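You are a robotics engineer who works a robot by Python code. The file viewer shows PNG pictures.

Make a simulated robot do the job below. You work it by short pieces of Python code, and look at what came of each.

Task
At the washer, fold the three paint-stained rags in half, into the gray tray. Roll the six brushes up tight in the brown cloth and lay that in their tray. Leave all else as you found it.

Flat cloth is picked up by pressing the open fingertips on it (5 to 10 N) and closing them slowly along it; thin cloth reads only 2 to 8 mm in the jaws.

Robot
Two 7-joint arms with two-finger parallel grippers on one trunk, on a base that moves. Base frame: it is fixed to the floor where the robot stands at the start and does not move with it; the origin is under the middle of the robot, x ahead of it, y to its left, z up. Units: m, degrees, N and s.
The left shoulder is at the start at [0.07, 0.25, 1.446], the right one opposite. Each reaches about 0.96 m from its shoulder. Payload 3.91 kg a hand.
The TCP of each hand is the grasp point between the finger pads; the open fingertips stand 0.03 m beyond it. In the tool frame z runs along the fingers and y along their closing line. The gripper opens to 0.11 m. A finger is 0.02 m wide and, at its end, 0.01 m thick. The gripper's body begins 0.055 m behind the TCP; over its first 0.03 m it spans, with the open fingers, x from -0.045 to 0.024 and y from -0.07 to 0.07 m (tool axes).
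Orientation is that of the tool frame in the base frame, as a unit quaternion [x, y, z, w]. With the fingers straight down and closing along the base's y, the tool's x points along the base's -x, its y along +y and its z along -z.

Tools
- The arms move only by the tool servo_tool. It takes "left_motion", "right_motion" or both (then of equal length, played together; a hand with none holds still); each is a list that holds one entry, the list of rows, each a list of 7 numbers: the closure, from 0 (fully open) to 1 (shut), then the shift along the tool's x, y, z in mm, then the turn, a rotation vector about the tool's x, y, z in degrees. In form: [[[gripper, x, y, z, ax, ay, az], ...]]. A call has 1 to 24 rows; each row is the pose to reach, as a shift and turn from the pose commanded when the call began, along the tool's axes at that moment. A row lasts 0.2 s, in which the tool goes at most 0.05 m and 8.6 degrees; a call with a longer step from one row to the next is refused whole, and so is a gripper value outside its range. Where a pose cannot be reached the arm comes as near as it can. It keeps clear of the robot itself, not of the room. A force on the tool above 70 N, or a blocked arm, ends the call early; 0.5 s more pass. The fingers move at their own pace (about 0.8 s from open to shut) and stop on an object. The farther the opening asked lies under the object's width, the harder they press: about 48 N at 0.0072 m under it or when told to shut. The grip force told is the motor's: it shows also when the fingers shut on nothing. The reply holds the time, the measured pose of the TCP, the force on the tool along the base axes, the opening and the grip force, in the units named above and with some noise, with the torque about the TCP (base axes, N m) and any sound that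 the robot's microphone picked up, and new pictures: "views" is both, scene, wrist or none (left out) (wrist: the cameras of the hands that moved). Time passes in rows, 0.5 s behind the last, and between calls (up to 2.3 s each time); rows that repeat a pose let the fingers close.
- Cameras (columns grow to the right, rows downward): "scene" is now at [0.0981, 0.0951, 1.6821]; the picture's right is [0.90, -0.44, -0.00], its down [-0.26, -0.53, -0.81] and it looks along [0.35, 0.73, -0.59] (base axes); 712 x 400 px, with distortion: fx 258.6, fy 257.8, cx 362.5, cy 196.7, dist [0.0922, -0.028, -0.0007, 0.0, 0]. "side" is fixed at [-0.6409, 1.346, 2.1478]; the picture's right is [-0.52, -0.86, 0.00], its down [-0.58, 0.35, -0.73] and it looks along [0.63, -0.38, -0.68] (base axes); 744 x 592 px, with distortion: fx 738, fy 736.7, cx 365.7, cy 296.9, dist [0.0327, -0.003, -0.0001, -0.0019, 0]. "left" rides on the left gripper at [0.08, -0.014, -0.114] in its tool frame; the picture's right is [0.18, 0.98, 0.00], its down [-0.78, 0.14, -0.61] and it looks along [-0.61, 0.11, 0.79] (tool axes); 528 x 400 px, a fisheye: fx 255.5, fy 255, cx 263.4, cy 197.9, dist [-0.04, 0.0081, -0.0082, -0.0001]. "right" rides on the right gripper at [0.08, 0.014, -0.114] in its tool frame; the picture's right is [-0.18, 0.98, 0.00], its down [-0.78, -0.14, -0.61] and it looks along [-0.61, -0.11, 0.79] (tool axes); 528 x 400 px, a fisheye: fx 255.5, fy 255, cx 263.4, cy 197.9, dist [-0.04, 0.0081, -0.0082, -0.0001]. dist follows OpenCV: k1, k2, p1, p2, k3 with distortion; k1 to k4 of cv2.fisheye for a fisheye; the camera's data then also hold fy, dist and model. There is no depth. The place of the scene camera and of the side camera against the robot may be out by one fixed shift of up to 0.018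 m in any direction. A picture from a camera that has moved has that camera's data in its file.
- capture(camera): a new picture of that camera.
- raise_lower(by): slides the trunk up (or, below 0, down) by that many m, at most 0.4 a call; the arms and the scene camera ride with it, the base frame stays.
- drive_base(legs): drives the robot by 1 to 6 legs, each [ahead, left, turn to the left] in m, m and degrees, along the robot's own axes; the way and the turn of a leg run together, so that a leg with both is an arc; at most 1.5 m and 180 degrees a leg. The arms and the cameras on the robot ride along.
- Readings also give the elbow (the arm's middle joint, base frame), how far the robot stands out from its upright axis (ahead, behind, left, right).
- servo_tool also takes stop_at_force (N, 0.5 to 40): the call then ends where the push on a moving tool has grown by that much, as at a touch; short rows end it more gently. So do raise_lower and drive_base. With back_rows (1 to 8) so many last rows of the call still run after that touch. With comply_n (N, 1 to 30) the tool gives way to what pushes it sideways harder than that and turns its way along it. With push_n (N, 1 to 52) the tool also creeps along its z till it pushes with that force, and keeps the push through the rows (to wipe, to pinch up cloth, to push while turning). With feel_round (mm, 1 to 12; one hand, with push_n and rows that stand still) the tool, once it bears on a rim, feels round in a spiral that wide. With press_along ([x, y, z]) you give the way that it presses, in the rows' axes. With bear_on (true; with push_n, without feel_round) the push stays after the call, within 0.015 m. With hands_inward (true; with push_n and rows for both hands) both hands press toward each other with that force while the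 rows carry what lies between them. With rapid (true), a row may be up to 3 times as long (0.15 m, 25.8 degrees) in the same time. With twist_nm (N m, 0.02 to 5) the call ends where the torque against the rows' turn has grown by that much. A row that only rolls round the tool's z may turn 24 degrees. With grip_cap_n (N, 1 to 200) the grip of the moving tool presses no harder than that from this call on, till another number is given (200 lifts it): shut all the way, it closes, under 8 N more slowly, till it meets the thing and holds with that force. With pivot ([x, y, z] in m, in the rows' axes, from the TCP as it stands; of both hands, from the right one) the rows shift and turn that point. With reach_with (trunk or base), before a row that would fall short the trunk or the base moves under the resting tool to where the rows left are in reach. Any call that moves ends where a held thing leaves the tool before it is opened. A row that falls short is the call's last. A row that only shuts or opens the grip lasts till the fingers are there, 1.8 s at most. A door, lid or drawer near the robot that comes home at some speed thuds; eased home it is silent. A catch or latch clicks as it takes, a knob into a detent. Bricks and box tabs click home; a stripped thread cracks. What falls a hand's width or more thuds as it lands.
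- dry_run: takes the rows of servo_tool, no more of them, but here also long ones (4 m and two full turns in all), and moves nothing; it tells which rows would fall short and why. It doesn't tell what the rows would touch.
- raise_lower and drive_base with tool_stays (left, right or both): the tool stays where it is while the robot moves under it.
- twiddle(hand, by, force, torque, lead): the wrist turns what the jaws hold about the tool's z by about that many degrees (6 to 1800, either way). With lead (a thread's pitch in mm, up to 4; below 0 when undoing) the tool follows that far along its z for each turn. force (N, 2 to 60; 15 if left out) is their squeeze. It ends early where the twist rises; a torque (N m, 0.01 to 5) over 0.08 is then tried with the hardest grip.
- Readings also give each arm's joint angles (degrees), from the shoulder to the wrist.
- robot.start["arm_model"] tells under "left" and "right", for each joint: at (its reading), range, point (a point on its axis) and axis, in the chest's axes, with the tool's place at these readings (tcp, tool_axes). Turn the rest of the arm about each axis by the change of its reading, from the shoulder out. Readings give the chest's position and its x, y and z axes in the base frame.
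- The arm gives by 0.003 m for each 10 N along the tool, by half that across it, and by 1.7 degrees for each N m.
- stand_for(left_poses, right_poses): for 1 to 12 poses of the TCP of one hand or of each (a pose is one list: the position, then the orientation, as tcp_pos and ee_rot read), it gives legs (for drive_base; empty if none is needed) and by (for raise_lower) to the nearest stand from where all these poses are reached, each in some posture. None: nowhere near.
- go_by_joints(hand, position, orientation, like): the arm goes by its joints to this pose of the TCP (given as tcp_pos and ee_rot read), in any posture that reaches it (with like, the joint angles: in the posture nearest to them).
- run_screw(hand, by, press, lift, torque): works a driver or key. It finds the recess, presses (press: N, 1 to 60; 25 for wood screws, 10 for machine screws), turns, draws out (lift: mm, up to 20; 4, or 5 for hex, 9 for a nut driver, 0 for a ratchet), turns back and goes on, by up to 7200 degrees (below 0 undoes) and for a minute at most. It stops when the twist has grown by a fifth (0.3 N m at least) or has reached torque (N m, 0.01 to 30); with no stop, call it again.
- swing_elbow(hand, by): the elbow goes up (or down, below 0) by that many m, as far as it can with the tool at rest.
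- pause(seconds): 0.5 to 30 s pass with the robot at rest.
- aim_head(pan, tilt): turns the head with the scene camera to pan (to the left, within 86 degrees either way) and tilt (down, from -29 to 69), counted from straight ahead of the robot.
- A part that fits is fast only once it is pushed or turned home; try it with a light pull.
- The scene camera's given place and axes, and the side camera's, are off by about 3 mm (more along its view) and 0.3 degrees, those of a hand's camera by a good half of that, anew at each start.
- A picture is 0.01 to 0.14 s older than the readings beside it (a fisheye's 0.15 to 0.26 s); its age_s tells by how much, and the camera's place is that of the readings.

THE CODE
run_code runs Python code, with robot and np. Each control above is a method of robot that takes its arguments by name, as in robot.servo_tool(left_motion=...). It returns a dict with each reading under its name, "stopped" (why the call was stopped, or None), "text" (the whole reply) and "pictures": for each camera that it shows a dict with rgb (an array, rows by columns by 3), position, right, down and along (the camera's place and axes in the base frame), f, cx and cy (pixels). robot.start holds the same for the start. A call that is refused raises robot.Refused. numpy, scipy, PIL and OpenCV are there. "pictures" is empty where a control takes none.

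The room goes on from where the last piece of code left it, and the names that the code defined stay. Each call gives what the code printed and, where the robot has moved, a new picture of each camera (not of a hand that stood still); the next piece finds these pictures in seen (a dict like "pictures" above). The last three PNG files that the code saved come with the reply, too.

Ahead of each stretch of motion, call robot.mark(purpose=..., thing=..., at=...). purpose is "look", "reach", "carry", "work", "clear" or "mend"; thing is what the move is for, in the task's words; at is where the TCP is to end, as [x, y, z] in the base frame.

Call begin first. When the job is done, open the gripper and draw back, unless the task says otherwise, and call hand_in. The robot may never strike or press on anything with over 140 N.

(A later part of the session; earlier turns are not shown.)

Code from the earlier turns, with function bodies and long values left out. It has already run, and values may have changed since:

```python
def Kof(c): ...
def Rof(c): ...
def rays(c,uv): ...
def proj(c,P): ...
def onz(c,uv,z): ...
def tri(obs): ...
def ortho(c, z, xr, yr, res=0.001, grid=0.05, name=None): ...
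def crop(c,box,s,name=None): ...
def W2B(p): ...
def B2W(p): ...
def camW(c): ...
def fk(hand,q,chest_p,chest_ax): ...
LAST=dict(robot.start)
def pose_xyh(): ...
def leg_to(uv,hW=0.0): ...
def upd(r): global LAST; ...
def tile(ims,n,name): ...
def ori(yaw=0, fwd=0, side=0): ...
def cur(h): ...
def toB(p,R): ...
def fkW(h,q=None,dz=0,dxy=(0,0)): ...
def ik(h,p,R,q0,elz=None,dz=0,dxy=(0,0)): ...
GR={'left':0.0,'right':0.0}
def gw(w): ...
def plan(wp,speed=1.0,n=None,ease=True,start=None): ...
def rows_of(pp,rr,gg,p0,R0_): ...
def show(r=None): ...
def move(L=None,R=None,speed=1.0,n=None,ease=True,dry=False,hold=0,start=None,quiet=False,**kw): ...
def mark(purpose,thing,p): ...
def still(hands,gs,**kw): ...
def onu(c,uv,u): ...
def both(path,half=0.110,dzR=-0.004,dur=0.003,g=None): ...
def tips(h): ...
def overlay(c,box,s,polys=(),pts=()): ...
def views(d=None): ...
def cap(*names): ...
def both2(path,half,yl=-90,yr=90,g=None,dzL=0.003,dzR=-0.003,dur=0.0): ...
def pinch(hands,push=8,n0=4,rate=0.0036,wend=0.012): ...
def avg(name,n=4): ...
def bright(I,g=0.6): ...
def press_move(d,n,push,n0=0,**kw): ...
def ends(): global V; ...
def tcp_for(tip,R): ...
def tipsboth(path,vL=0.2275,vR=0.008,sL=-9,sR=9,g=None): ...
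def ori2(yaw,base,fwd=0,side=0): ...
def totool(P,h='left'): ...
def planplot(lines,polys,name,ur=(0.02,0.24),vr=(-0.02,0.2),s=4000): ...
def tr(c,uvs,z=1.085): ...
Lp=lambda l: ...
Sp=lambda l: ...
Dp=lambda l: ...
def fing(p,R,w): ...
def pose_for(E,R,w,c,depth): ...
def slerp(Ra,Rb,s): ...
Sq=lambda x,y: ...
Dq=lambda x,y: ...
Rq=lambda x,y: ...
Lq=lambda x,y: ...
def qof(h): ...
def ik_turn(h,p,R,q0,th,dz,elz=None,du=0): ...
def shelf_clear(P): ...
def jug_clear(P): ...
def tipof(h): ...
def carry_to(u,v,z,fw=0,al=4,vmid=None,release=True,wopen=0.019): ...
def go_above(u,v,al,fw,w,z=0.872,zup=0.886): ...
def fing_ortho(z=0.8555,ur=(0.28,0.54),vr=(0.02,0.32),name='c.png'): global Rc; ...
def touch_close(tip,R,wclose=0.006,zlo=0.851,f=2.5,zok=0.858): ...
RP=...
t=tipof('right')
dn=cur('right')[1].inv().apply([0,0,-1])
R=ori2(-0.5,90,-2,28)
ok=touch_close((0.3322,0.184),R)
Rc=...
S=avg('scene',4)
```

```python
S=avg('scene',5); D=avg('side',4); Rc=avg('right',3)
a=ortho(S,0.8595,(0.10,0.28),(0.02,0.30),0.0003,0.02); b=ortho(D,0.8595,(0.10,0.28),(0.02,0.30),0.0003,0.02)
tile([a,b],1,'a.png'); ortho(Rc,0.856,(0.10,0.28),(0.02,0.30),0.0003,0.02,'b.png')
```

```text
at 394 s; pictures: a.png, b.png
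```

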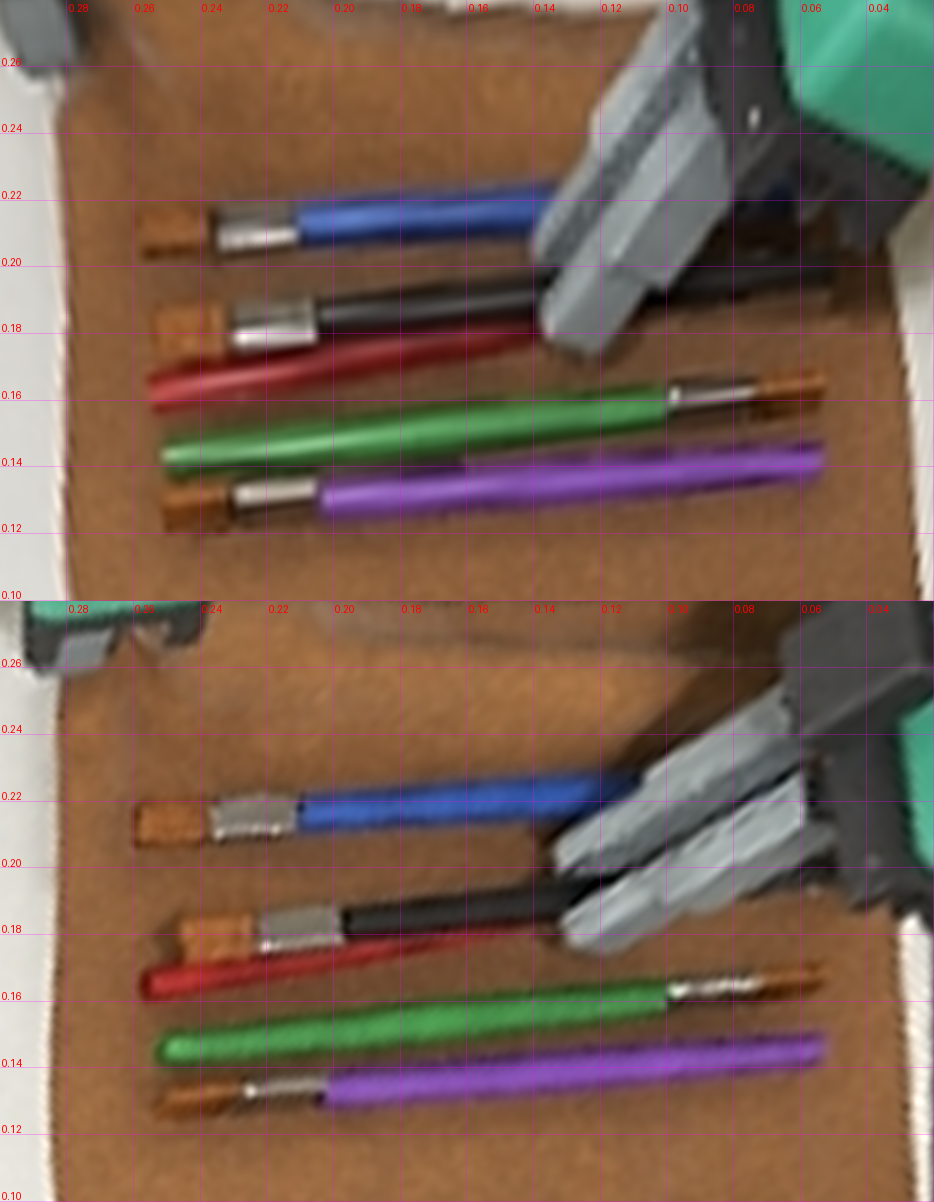

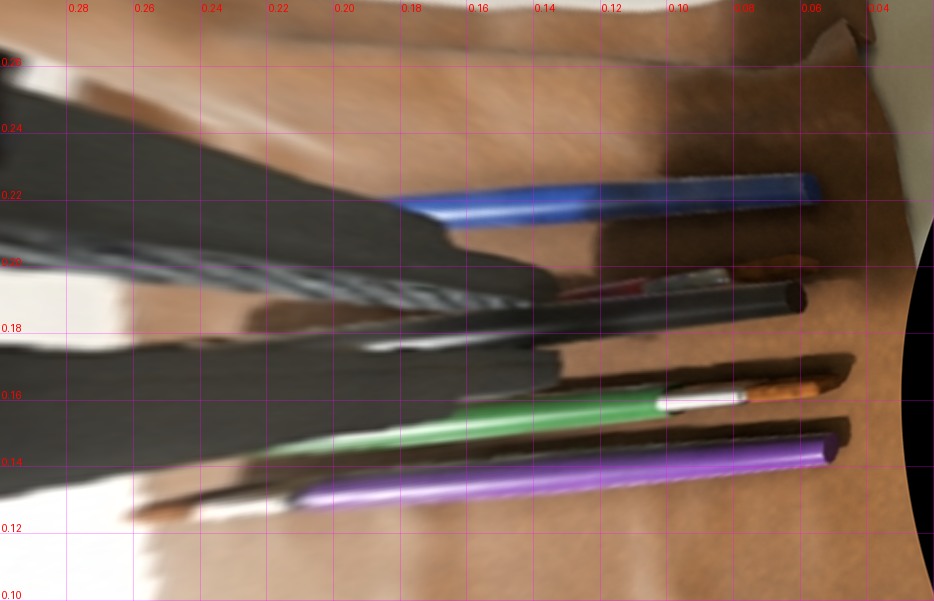

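```python
R1=ori2(10,90,-2,28)
mark('carry','black brush',tcp_for((0.1838,0.1315,0.8678),R1))
r=move(R=[(tcp_for((0.1838,0.1315,0.8682),R1),R1,None)],n=3,hold=1,quiet=True)
r=still(['right'],[gw(0.0145),gw(0.016),gw(0.016)])
R2=ori2(3.5,90,0,28)
mark('mend','blue brush',tcp_for((0.2175,0.148,0.855),R2))
r=move(R=[(tcp_for((0.1838,0.1315,0.884),R1),R1,None),(tcp_for((0.205,0.142,0.887),R2),R2,gw(0.021)),(tcp_for((0.2175,0.148,0.874),R2),R2,gw(0.021))],speed=0.5)
S=avg('scene',4); D=avg('side',4); Rc=avg('right',3)
a=ortho(S,0.8595,(0.10,0.28),(0.02,0.30),0.0003,0.02); b=ortho(D,0.8595,(0.10,0.28),(0.02,0.30),0.0003,0.02)
tile([a,b],1,'a.png'); ortho(Rc,0.856,(0.10,0.28),(0.02,0.30),0.0003,0.02,'b.png')
```

```text
L [0.2628 0.2901 0.8978] z [ 0.   -0.26 -0.97] y [ 1.  0. -0.] F [ 0.5  0.2 -0.3] w 0.0017 gf 48.6 q [ 100   23 -108   87  110  -65  -41] el [0.02 0.61 1.17]
R [0.1874 0.1181 0.8956] z [-0.11  0.45 -0.88] y [-0.98 -0.18  0.04] F [ 0.3  0.1 -0.1] w 0.0159 gf 0.0 q [ 77  47 -80 110  97 -70 -31] el [ 0.06 -0.31  1.05]
t 396.1 chest z 1.1099 stopped None ["right joints allow a turn about the tool's z of: [200.0, -140.0]"]
L [0.2627 0.29   0.8978] z [ 0.   -0.26 -0.97] y [ 1.  0. -0.] F [ 0.5  0.2 -0.3] w 0.0017 gf 47.8 q [ 100   23 -108   87  110  -65  -41] el [0.02 0.61 1.17]
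R [0.2184 0.134  0.9006] z [-0.02  0.47 -0.88] y [-1.   -0.06 -0.01] F [ 0.5 -0.1 -0.2] w 0.0209 gf 0.0 q [ 77  44 -80 108  93 -68 -26] el [ 0.07 -0.3   1.05]
t 397.6 chest z 1.1099 stopped None ["right joints allow a turn about the tool's z of: [200.0, -140.0]"]
at 398 s; pictures: scene, right, side, a.png, b.png
```

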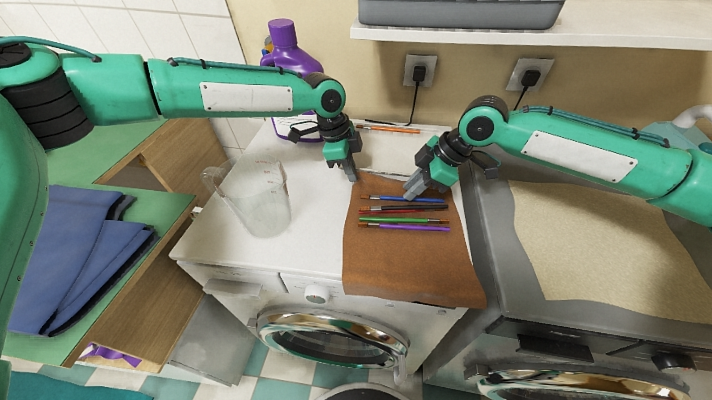

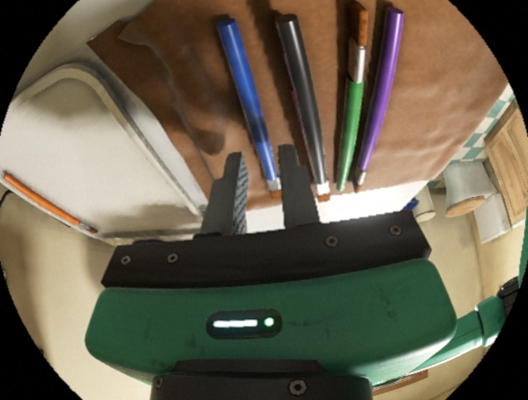

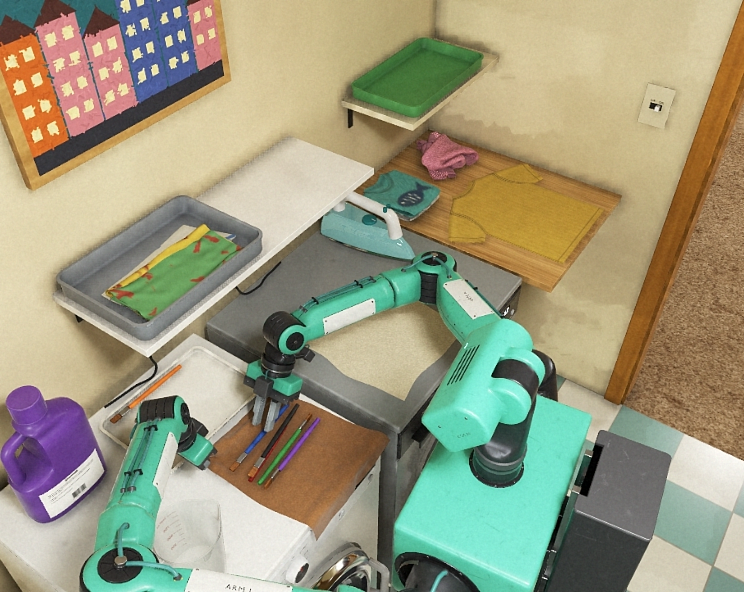

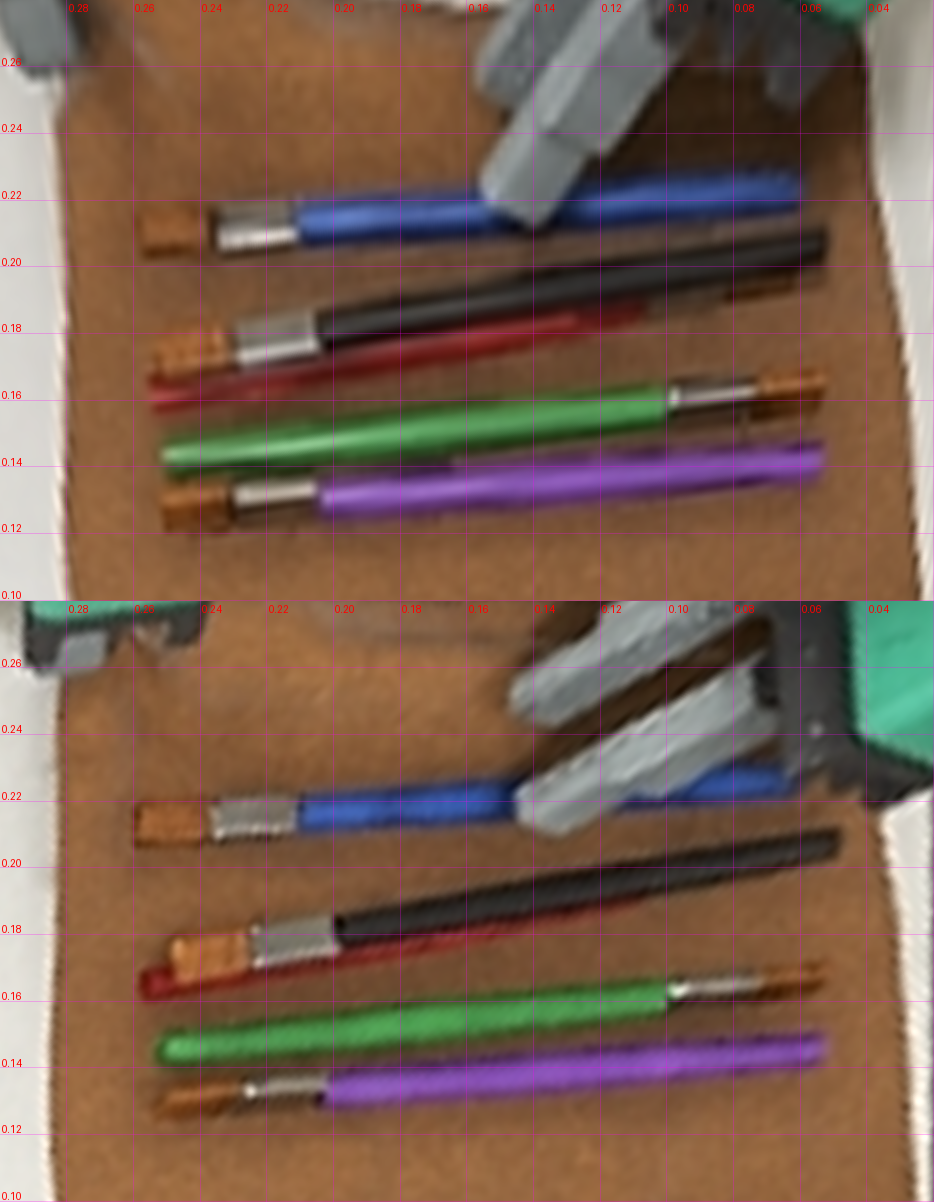

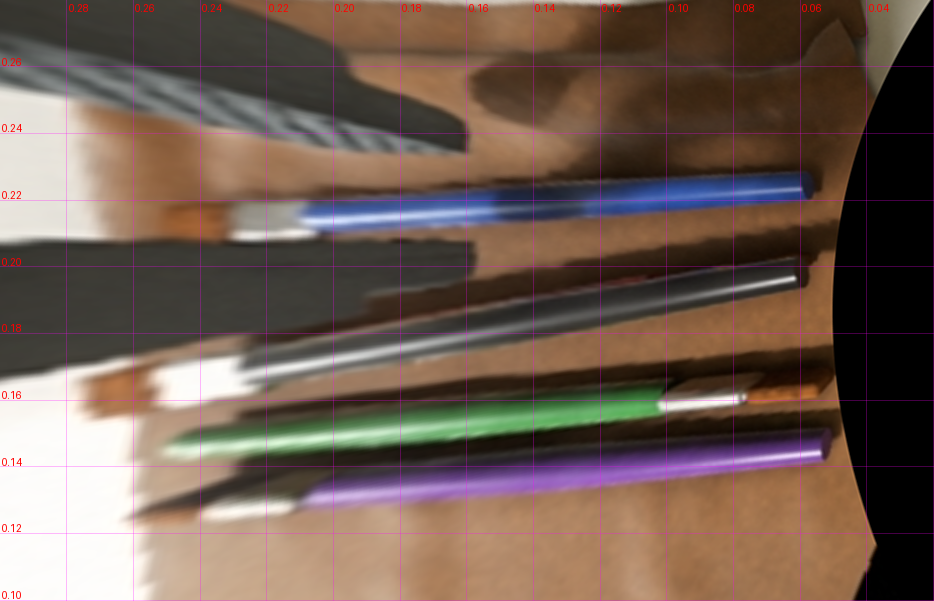

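```python
R2=ori2(3.5,90,0,28)
r=move(R=[(tcp_for((0.2182,0.155,0.868),R2),R2,None),(tcp_for((0.2182,0.155,0.8562),R2),R2,None)],n=5,hold=1,quiet=True)
print(tipof('right'),LAST['right_wrist_force'])
r=still(['right'],[gw(0.014),gw(0.006),gw(0.006),gw(0.006)])
if 0.009<LAST['right_grip_width']<0.0135:
    R3=ori2(6,90,0,28)
    mark('mend','blue brush',tcp_for((0.1528,0.150,0.868),R3))
    r=move(R=[(tcp_for((0.218,0.155,0.880),R2),R2,None),(tcp_for((0.200,0.153,0.889),R2),R2,None),(tcp_for((0.160,0.150,0.888),R3),R3,None),(tcp_for((0.1528,0.150,0.878),R3),R3,None),(tcp_for((0.1528,0.150,0.8688),R3),R3,None)],speed=0.45,hold=1)
S=avg('scene',4); D=avg('side',4); Rc=avg('right',3)
crop(S,(330,150,490,260),6,'a.png'); crop(Rc,(140,0,400,260),3,'b.png')
```

```text
[0.2178 0.1545 0.856 ] [0.3, 0.1, 0.3]
L [0.2628 0.2901 0.8978] z [ 0.   -0.26 -0.97] y [ 1.  0. -0.] F [ 0.7 -0.1 -0.4] w 0.0017 gf 48.2 q [ 100   23 -108   87  110  -65  -41] el [0.02 0.61 1.17]
R [0.2187 0.1401 0.8827] z [-0.03  0.47 -0.88] y [-1.   -0.06  0.  ] F [0.1 0.1 0. ] w 0.0107 gf 24.6 q [ 77  43 -81 106  92 -67 -26] el [ 0.08 -0.29  1.04]
t 400.6 chest z 1.1101 stopped None ["right joints allow a turn about the tool's z of: [200.0, -140.0]"]
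L [0.2628 0.2901 0.8979] z [ 0.   -0.26 -0.97] y [ 1.  0. -0.] F [ 0.5 -0.1 -0.4] w 0.0017 gf 47.9 q [ 100   23 -108   87  110  -64  -41] el [0.02 0.61 1.17]
R [0.154  0.1366 0.8963] z [-0.05  0.47 -0.88] y [-0.99 -0.1   0.  ] F [0.4 0.  1. ] w 0.0107 gf 28.4 q [ 77  47 -81 118  90 -67 -19] el [ 0.06 -0.31  1.05]
t 402.4 chest z 1.1104 stopped None ["right joints allow a turn about the tool's z of: [190.0, -150.0]"]
at 402 s; pictures: scene, right, side, a.png, b.png
```

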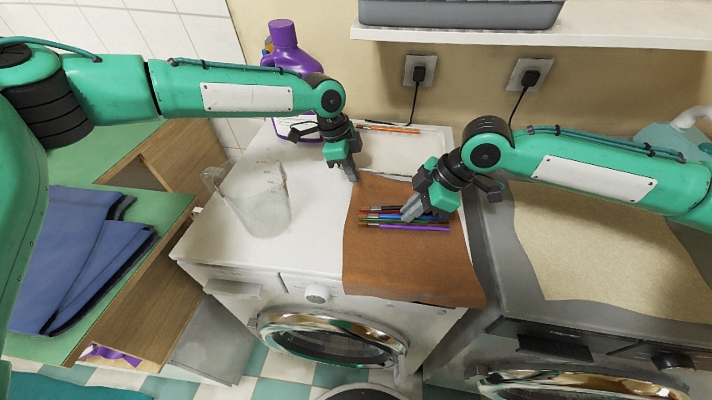

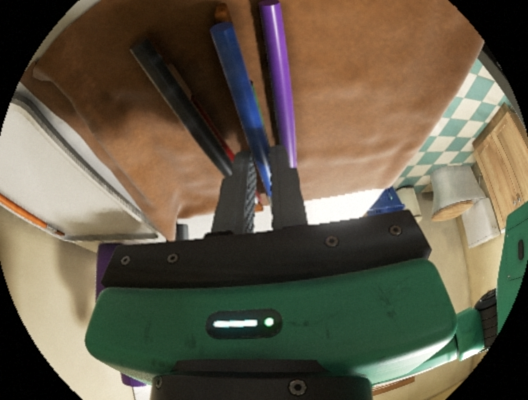

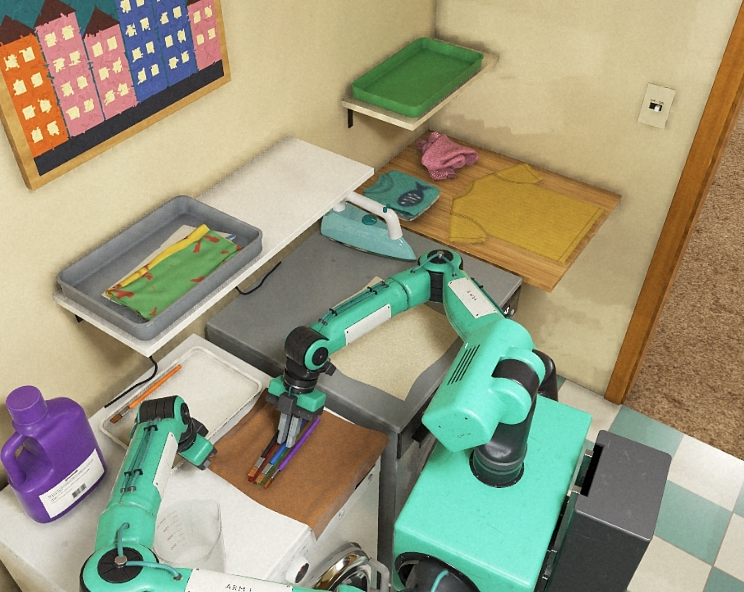

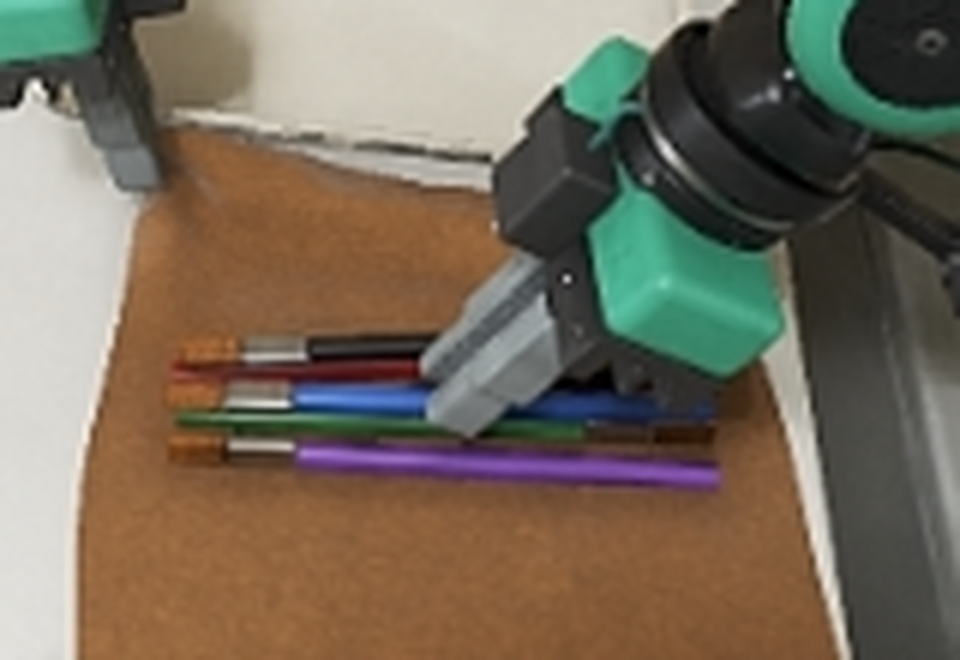

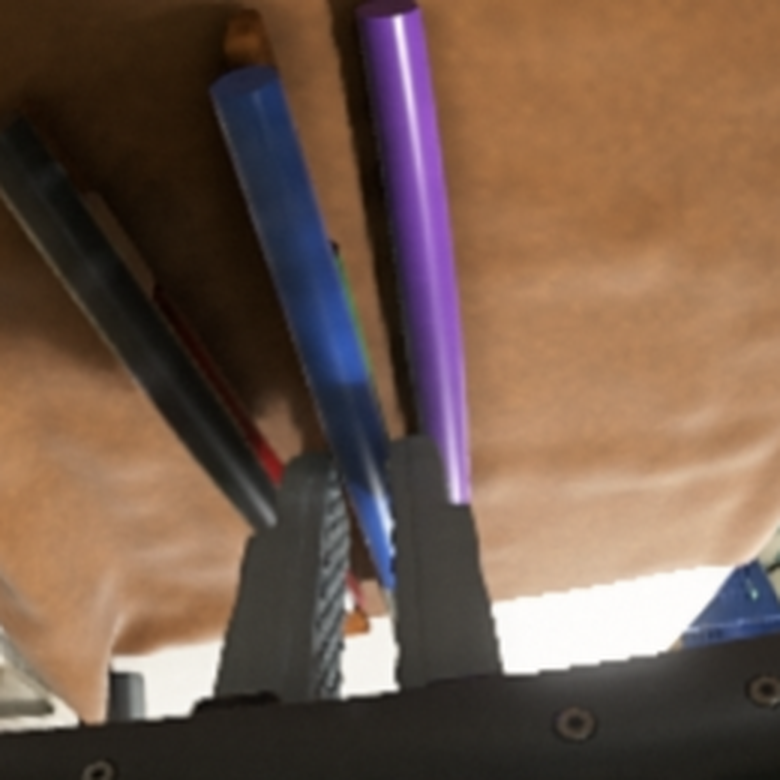

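```python
r=still(['right'],[gw(0.0145),gw(0.015),gw(0.015)])
R3=ori2(6.5,90,0,28)
mark('work','brushes',tcp_for((0.164,0.157,0.8567),R3))
r=move(R=[(tcp_for((0.1528,0.150,0.886),R3),R3,None)],n=3,quiet=True)
r=move(R=[(tcp_for((0.1575,0.157,0.887),R3),R3,gw(0.074)),(tcp_for((0.1575,0.157,0.887),R3),R3,gw(0.074)),(tcp_for((0.1575,0.157,0.8567),R3),R3,gw(0.074))],n=8,quiet=True)
print(tipof('right'),LAST['right_wrist_force'],LAST['right_grip_width'])
R4=ori2(5.5,90,0,28)
r=move(R=[(tcp_for((0.1645,0.157,0.8567),R4),R4,gw(0.0345))],n=10,ease=False,hold=1)
S=avg('scene',4); D=avg('side',4); Rc=avg('right',3)
crop(S,(330,150,490,260),6,'a.png'); crop(Rc,(140,0,400,260),3,'b.png')
```

```text
L [0.2627 0.29   0.8978] z [ 0.   -0.26 -0.97] y [ 1.  0. -0.] F [ 0.4  0.  -0.4] w 0.0017 gf 48.0 q [ 100   23 -108   87  110  -64  -41] el [0.02 0.61 1.17]
R [0.1549 0.1364 0.8952] z [-0.05  0.47 -0.88] y [-1.  -0.1  0. ] F [0.2 0.1 0. ] w 0.0148 gf 0.1 q [ 77  47 -82 118  90 -67 -20] el [ 0.06 -0.31  1.05]
t 403.2 chest z 1.1103 stopped None ["right joints allow a turn about the tool's z of: [190.0, -150.0]"]
[0.1565 0.1573 0.857 ] [0.1, 0.0, 0.1] 0.0739
L [0.2629 0.2901 0.8978] z [ 0.   -0.26 -0.97] y [ 1.  0. -0.] F [ 0.4  0.  -0.2] w 0.0017 gf 47.5 q [ 100   23 -108   87  110  -64  -41] el [0.02 0.61 1.17]
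R [0.1664 0.1426 0.8832] z [-0.05  0.47 -0.88] y [-0.99 -0.1   0.01] F [-0.1 -0.3  0.2] w 0.0357 gf 7.3 q [ 75  45 -81 115  90 -66 -21] el [ 0.07 -0.3   1.04]
t 408.3 chest z 1.1103 stopped None ["right joints allow a turn about the tool's z of: [190.0, -150.0]"]
at 408 s; pictures: scene, right, side, a.png, b.png
```

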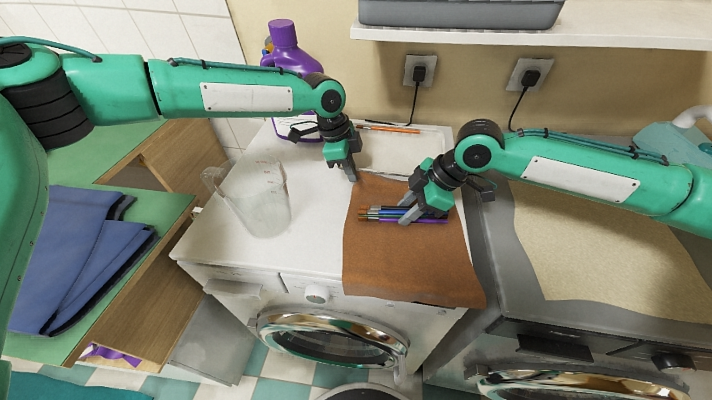

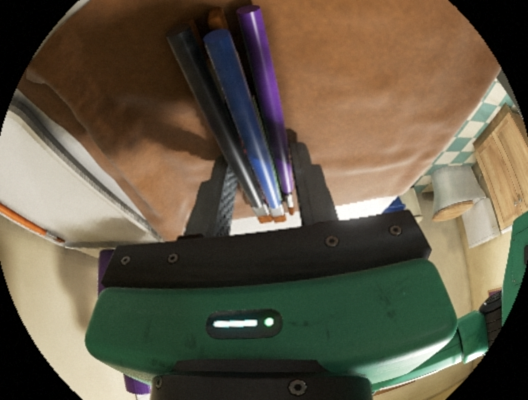

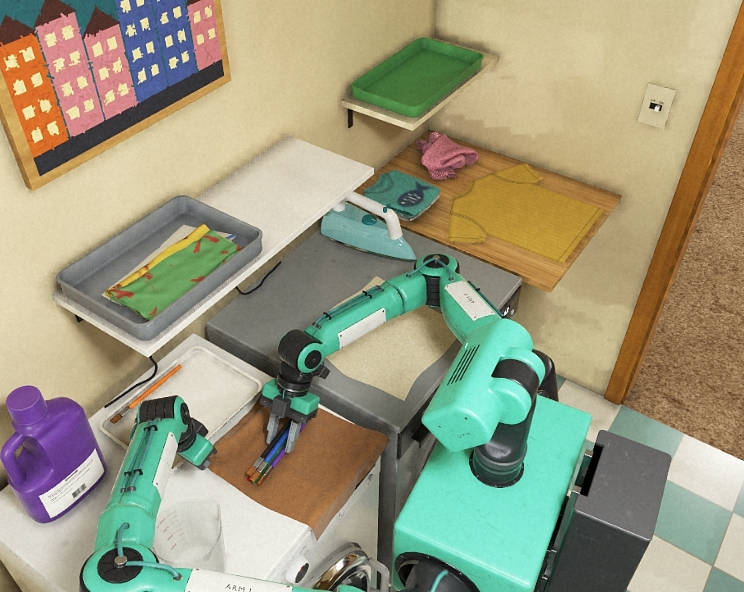

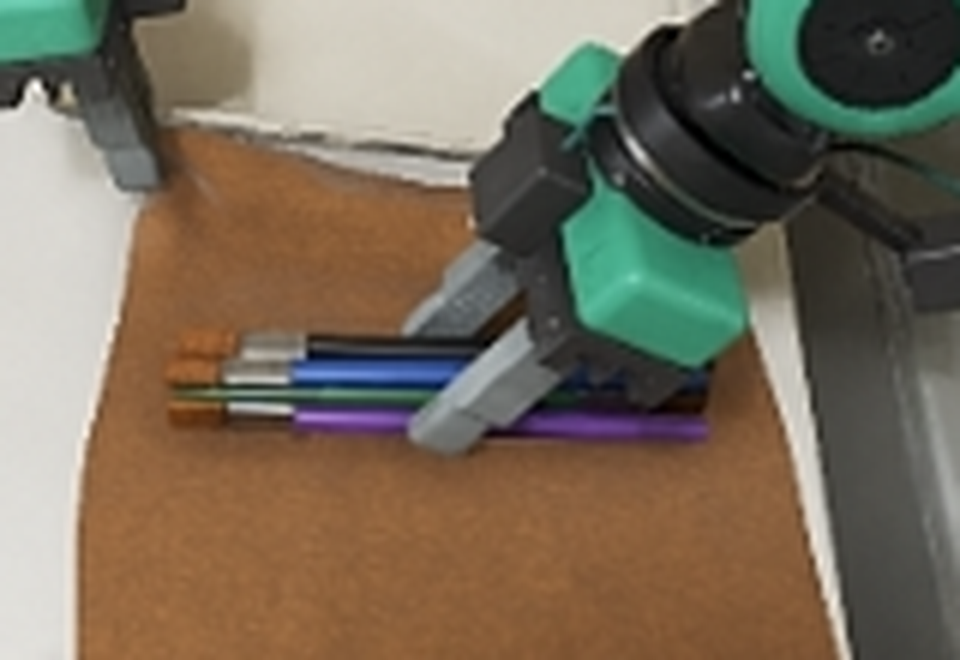

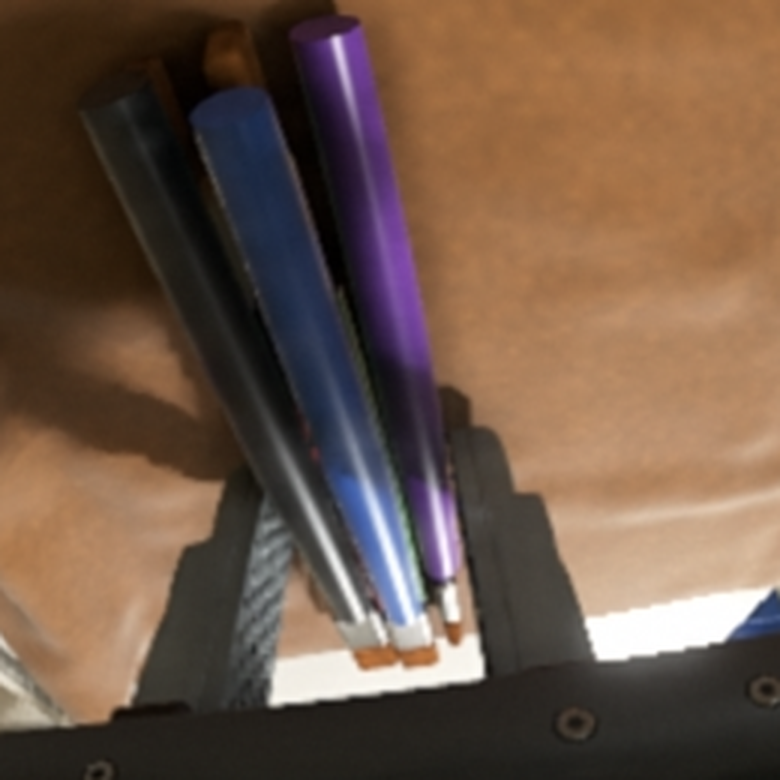

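```python
r=still(['right'],[gw(0.041),gw(0.046),gw(0.046)])
t=tipof('right'); R0_=cur('right')[1]
RO=ori2(-0.8,90,8,28)
mark('reach','orange brush',tcp_for((0.483,0.22,0.866),RO))
W=[((t[0],t[1]-0.002,0.884),R0_,None),((t[0]+0.02,t[1],0.896),R0_,gw(0.04)),((0.26,0.16,0.897),slerp(R0_,RO,0.3),gw(0.021)),((0.345,0.175,0.888),slerp(R0_,RO,0.7),gw(0.021)),((0.465,0.216,0.879),RO,gw(0.021)),((0.483,0.22,0.873),RO,gw(0.021))]
a=dict(R=[(tcp_for(p,R),R,g) for p,R,g in W])
r=move(dry=True,**a)
if 'every row' in r['text']: r=move(speed=0.7,**a)
PR,_=fkW('right'); print('shelf',shelf_clear(PR))
fing_ortho(ur=(0.42,0.56)); S=avg('scene',4); crop(S,(320,10,520,250),4,'a.png')
```

```text
L [0.2628 0.2901 0.8978] z [ 0.   -0.26 -0.97] y [ 1.  0. -0.] F [ 0.6  0.1 -0.6] w 0.0017 gf 48.4 q [ 100   23 -108   87  110  -64  -41] el [0.02 0.61 1.17]
R [0.1669 0.1426 0.8828] z [-0.05  0.47 -0.88] y [-0.99 -0.1   0.  ] F [ 0.3 -0.  -0.1] w 0.0458 gf 0.0 q [ 76  45 -82 115  90 -66 -21] el [ 0.07 -0.3   1.04]
t 409.3 chest z 1.1104 stopped None ["right joints allow a turn about the tool's z of: [190.0, -150.0]"]
10 rows: every row is in reach
L [0.2628 0.2906 0.8978] z [ 0.   -0.26 -0.97] y [ 1.  0. -0.] F [ 0.5 -0.  -0.4] w 0.0017 gf 48.1 q [ 100   24 -108   87  110  -64  -41] el [0.02 0.61 1.17]
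R [0.4793 0.2043 0.8989] z [ 0.13  0.47 -0.87] y [-0.99  0.02 -0.14] F [ 0.1 -0.4  0.1] w 0.0206 gf 0.0 q [ 82  14 -76  44  94 -69 -57] el [ 0.14 -0.09  1.06]
t 413.0 chest z 1.1101 stopped None ["right joints allow a turn about the tool's z of: [230.0, -110.0]"]
shelf 0.085
at 413 s; pictures: scene, right, side, c.png, a.png
```

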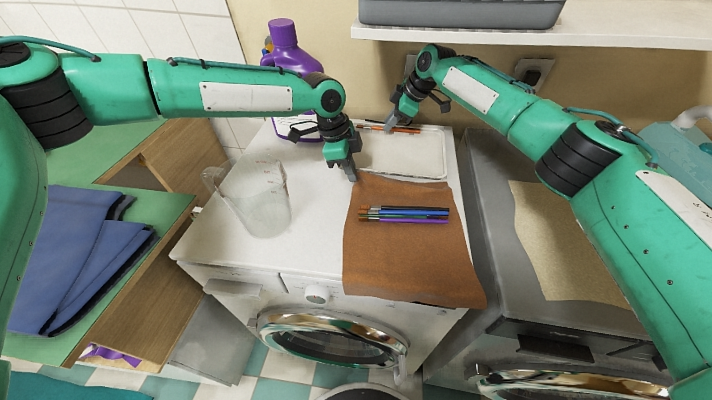

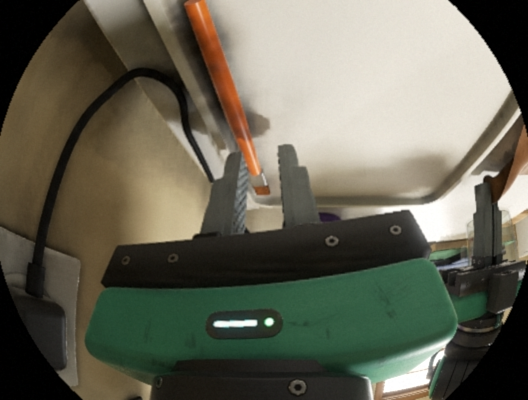

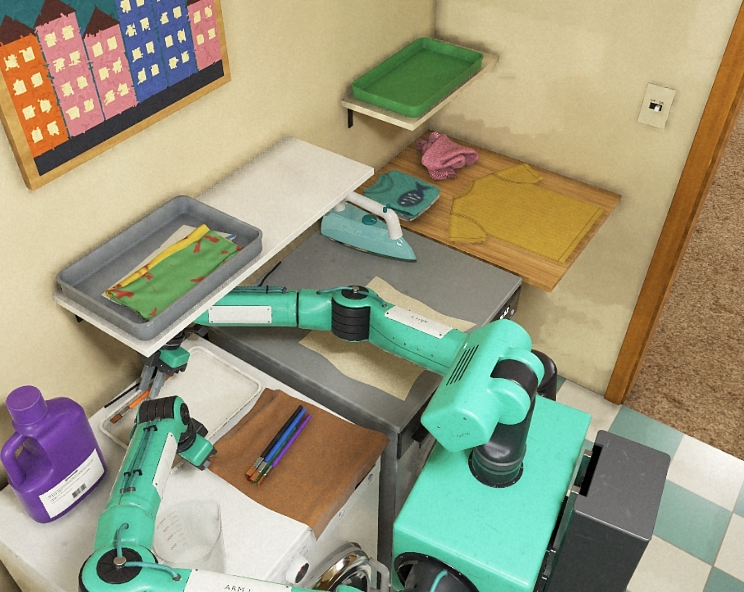

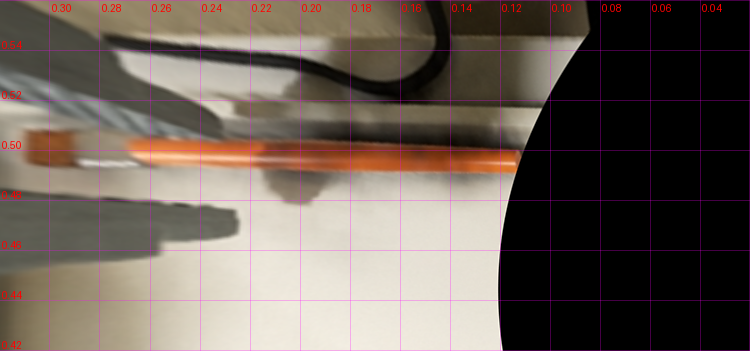

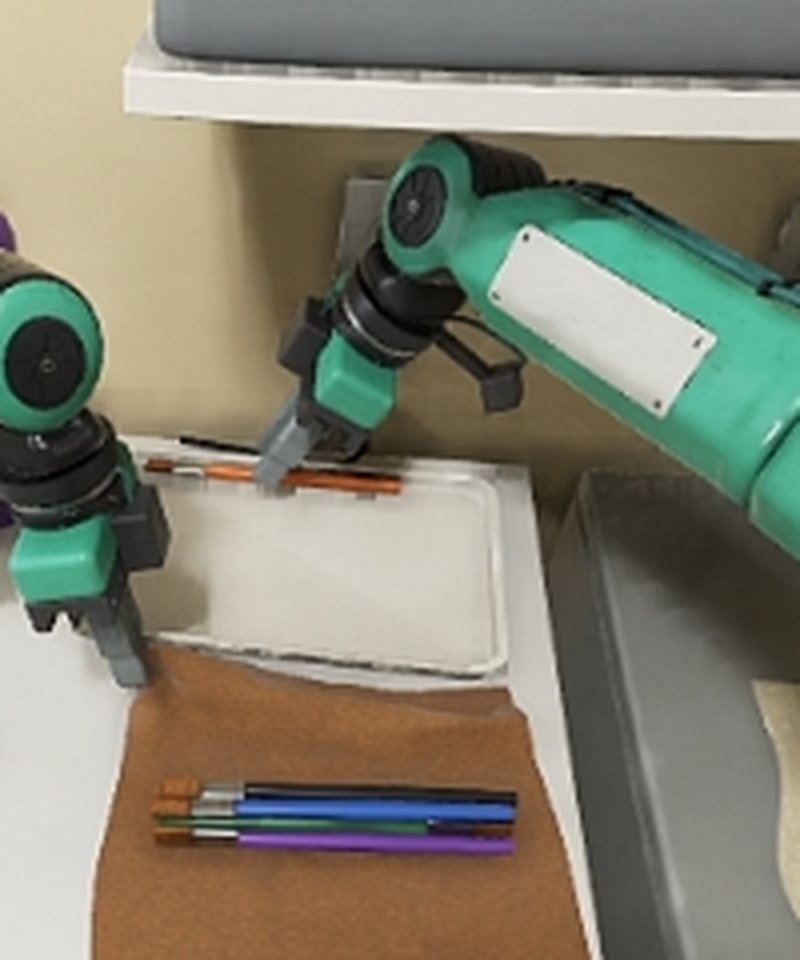

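```python
mark('work','orange brush',tcp_for((0.464,0.22,0.864),RO))
r=move(R=[(tcp_for((0.4825,0.22,0.860),RO),RO,None)],n=3,ease=False,stop_at_force=2.5,quiet=True)
print(tipof('right'))
if r['stopped'] and tipof('right')[2]<0.867:
    dn=cur('right')[1].inv().apply([0,0,-1])
    r=press_move({'right':np.array([-0.019,0,0])},5,2.5,press_along=[float(x) for x in dn])
    print(tipof('right'))
fing_ortho(ur=(0.42,0.56)); crop(Rc,(140,0,400,260),3,'b.png')
```

```text
L [0.2629 0.2905 0.8976] z [-0.   -0.26 -0.97] y [ 1.  0. -0.] F [ 0.7 -0.1 -0.5] w 0.0017 gf 47.8 q [ 100   23 -109   87  110  -64  -41] el [0.02 0.61 1.17]
R [0.4791 0.2057 0.8905] z [ 0.13  0.47 -0.87] y [-0.99  0.01 -0.14] F [ 0.4 -0.2  0.1] w 0.0206 gf 0.0 q [ 82  14 -78  44  95 -68 -57] el [ 0.14 -0.09  1.06]
t 414.3 chest z 1.1112 stopped stopped in row 3 (right hand): the force on the tool changed by as much as was asked; the commanded pose now lies on the row's line, as far along as the tool got ["right joints allow a turn about the tool's z of: [230.0, -110.0]", "stopped in row 3 (right hand): the force on the tool changed by as much as was asked; the commanded pose now lies on the row's line, as far along as the tool got"]
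[0.4831 0.2197 0.8643]
L [0.2627 0.2905 0.8978] z [ 0.   -0.26 -0.97] y [ 1.  0. -0.] F [ 0.5 -0.3 -0.4] w 0.0017 gf 47.7 q [ 100   23 -109   87  110  -64  -41] el [0.02 0.61 1.17]
R [0.459  0.2056 0.8872] z [ 0.13  0.47 -0.87] y [-0.99  0.01 -0.14] F [ 0.1 -0.2 -0.1] w 0.0206 gf 0.0 q [ 81  17 -78  52  94 -67 -52] el [ 0.14 -0.12  1.05]
t 415.9 chest z 1.1112 stopped None ["right joints allow a turn about the tool's z of: [220.0, -110.0]"]
[0.463  0.2196 0.861 ]
at 416 s; pictures: scene, right, side, c.png, b.png
```

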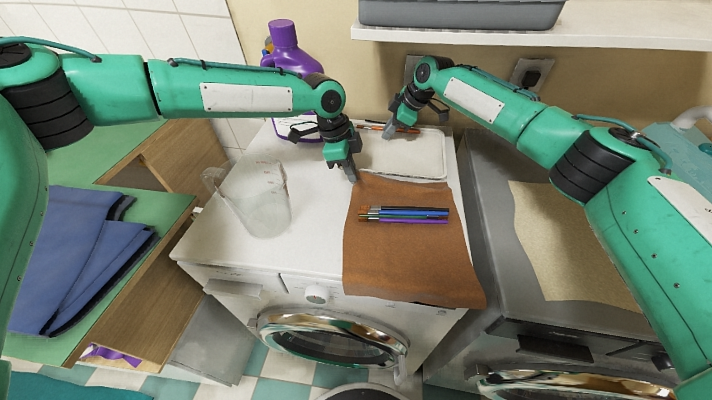

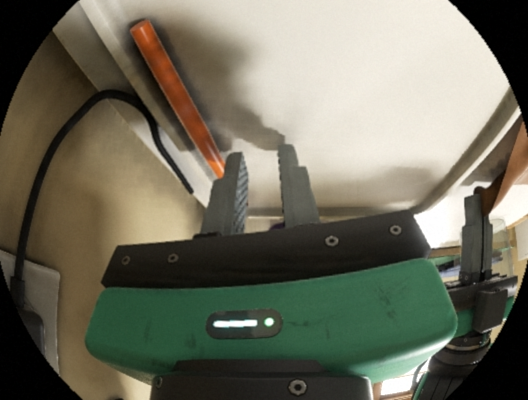

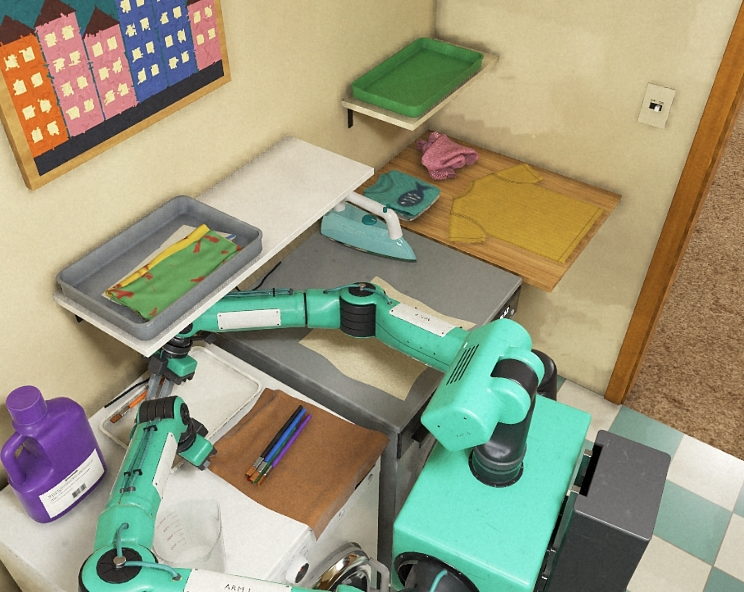

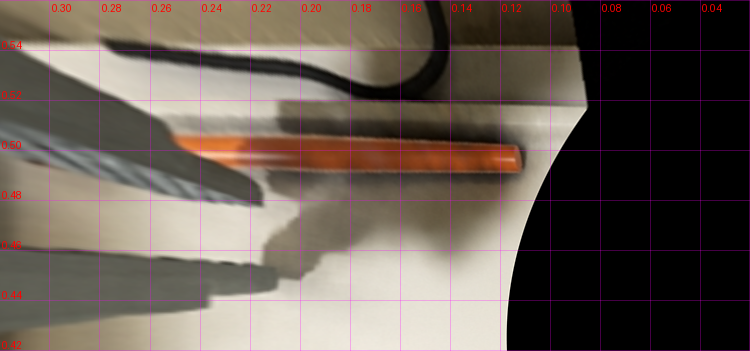

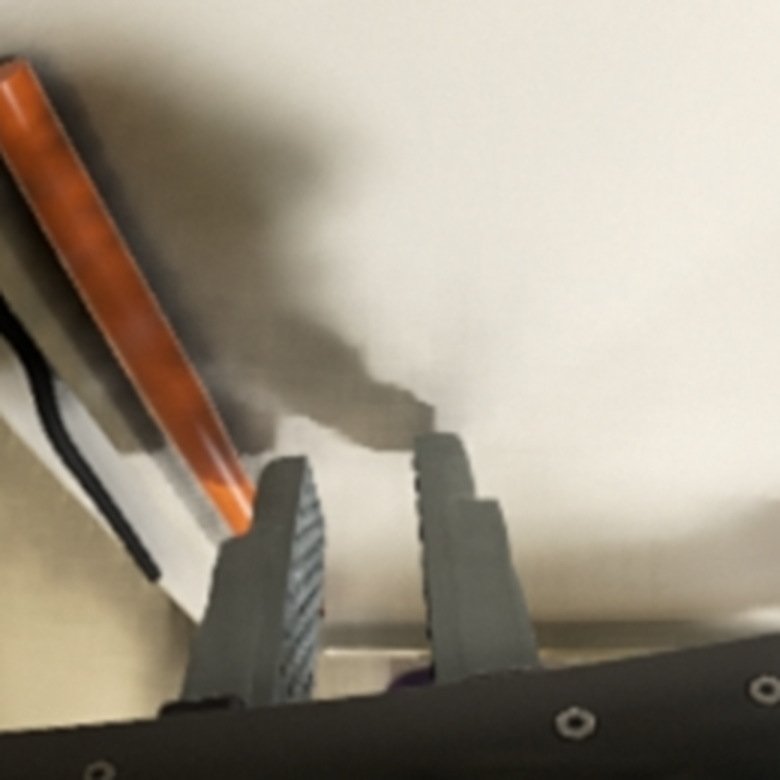

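```python
mark('mend','orange brush',tcp_for((0.469,0.22,0.864),RO))
r=move(R=[(tcp_for((0.465,0.22,0.869),RO),RO,None),(tcp_for((0.487,0.22,0.869),RO),RO,None),(tcp_for((0.487,0.22,0.8655),RO),RO,None)],n=5,quiet=True)
dn=[float(x) for x in cur('right')[1].inv().apply([0,0,-1])]
r=still(['right'],[GR['right']]*4,push_n=4,press_along=dn); print(tipof('right'))
if LAST['right_wrist_force'][2]>2:
    r=press_move({'right':np.array([-0.018,0,0])},5,4,n0=2,press_along=dn)
    print(tipof('right'))
fing_ortho(ur=(0.42,0.56)); crop(Rc,(140,0,400,260),3,'b.png')
```

```text
L [0.2626 0.2906 0.8979] z [ 0.   -0.26 -0.97] y [ 1.  0. -0.] F [ 0.5 -0.1 -0.3] w 0.0017 gf 47.5 q [ 100   23 -109   87  110  -64  -41] el [0.02 0.61 1.17]
R [0.4835 0.2064 0.8898] z [ 0.13  0.47 -0.87] y [-0.99  0.02 -0.14] F [ 0.5 -0.4  4.8] w 0.0209 gf 0.3 q [ 81  12 -77  41  95 -69 -59] el [ 0.14 -0.08  1.06]
t 418.3 chest z 1.1114 stopped None ["right joints allow a turn about the tool's z of: [230.0, -110.0]"]
[0.4874 0.2205 0.8636]
L [0.2626 0.2907 0.8979] z [ 0.   -0.26 -0.97] y [ 1.  0. -0.] F [ 0.3 -0.  -0.2] w 0.0017 gf 47.9 q [ 100   23 -109   87  110  -64  -41] el [0.02 0.61 1.17]
R [0.4661 0.2062 0.8906] z [ 0.13  0.47 -0.87] y [-0.99  0.01 -0.14] F [0.9 0.3 3.9] w 0.0209 gf 0.9 q [ 81  15 -77  49  94 -68 -54] el [ 0.14 -0.11  1.05]
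t 420.1 chest z 1.1113 stopped None ["right joints allow a turn about the tool's z of: [230.0, -110.0]"]
[0.47   0.2202 0.8644]
at 420 s; pictures: scene, right, side, c.png, b.png
```

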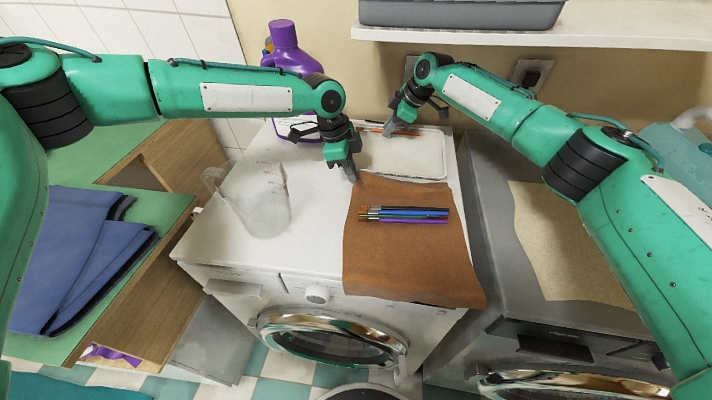

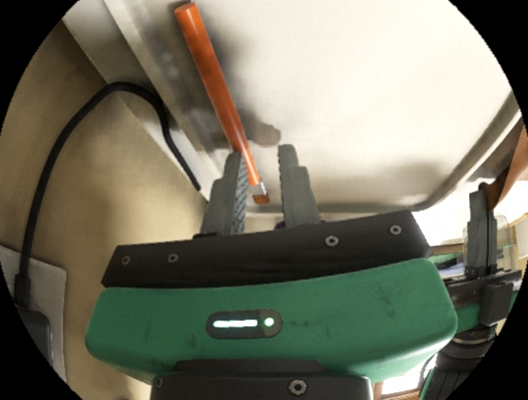

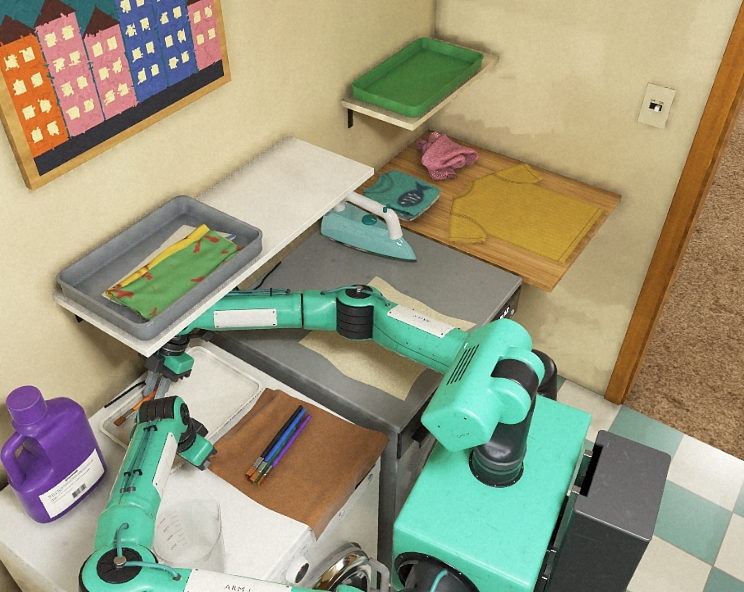

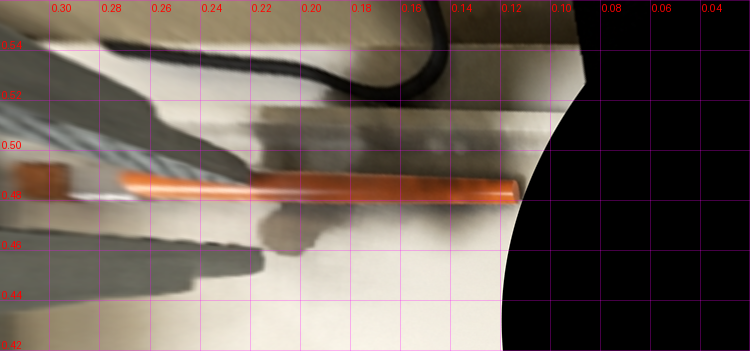

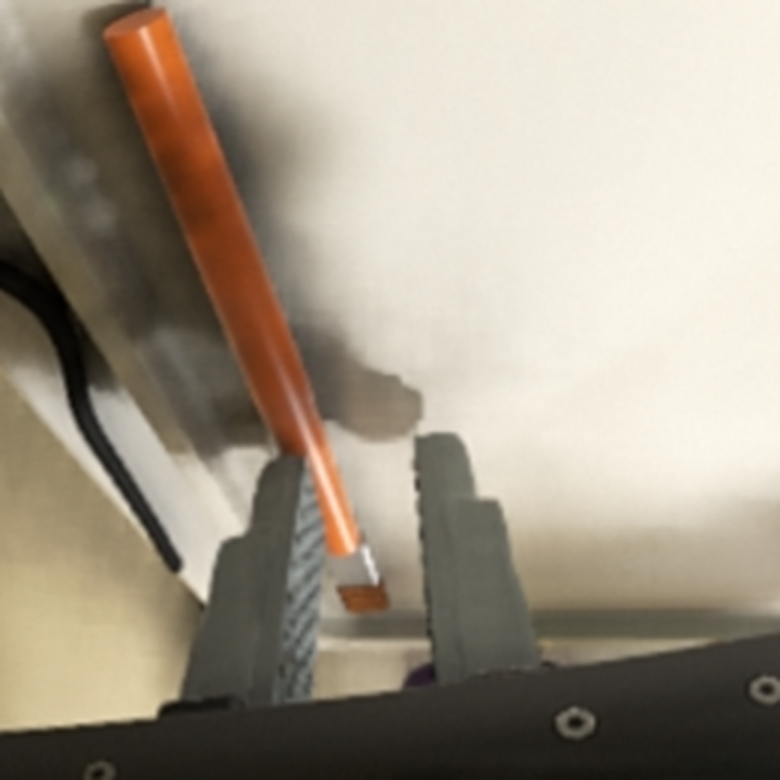

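```python
RO2=ori2(-1,90,3,28)
mark('reach','orange brush',tcp_for((0.484,0.215,0.8585),RO2))
r=move(R=[(tcp_for((0.470,0.22,0.870),RO),RO,None),(tcp_for((0.4842,0.216,0.871),RO2),RO2,gw(0.022))],n=4,hold=1,quiet=True)
r=move(R=[(tcp_for((0.4842,0.216,0.8585),RO2),RO2,None)],n=4,ease=False,stop_at_force=2.5,quiet=True)
print(tipof('right'))
if not r['stopped']:
    r=still(['right'],[gw(0.014),gw(0.007),gw(0.007),gw(0.007)])
fing_ortho(ur=(0.42,0.56)); S=avg('scene',4); D=avg('side',4)
a=ortho(S,0.8595,(0.10,0.32),(0.0,0.30),0.0003,0.02); b=ortho(D,0.8595,(0.10,0.32),(0.0,0.30),0.0003,0.02)
tile([a,b],1,'a.png')
```

```text
[0.4848 0.2159 0.8583]
L [0.2628 0.2906 0.8978] z [ 0.   -0.26 -0.97] y [ 1.  0. -0.] F [ 0.6 -0.3 -0.3] w 0.0017 gf 48.2 q [ 100   23 -109   87  110  -64  -41] el [0.02 0.61 1.17]
R [0.4834 0.2012 0.885 ] z [ 0.05  0.47 -0.88] y [-1.    0.01 -0.05] F [ 0.   0.  -0.1] w 0.011 gf 23.5 q [ 81  10 -75  35  96 -74 -62] el [ 0.14 -0.07  1.06]
t 424.4 chest z 1.1112 stopped None ["right joints allow a turn about the tool's z of: [230.0, -110.0]"]
at 424 s; pictures: scene, right, side, c.png, a.png
```

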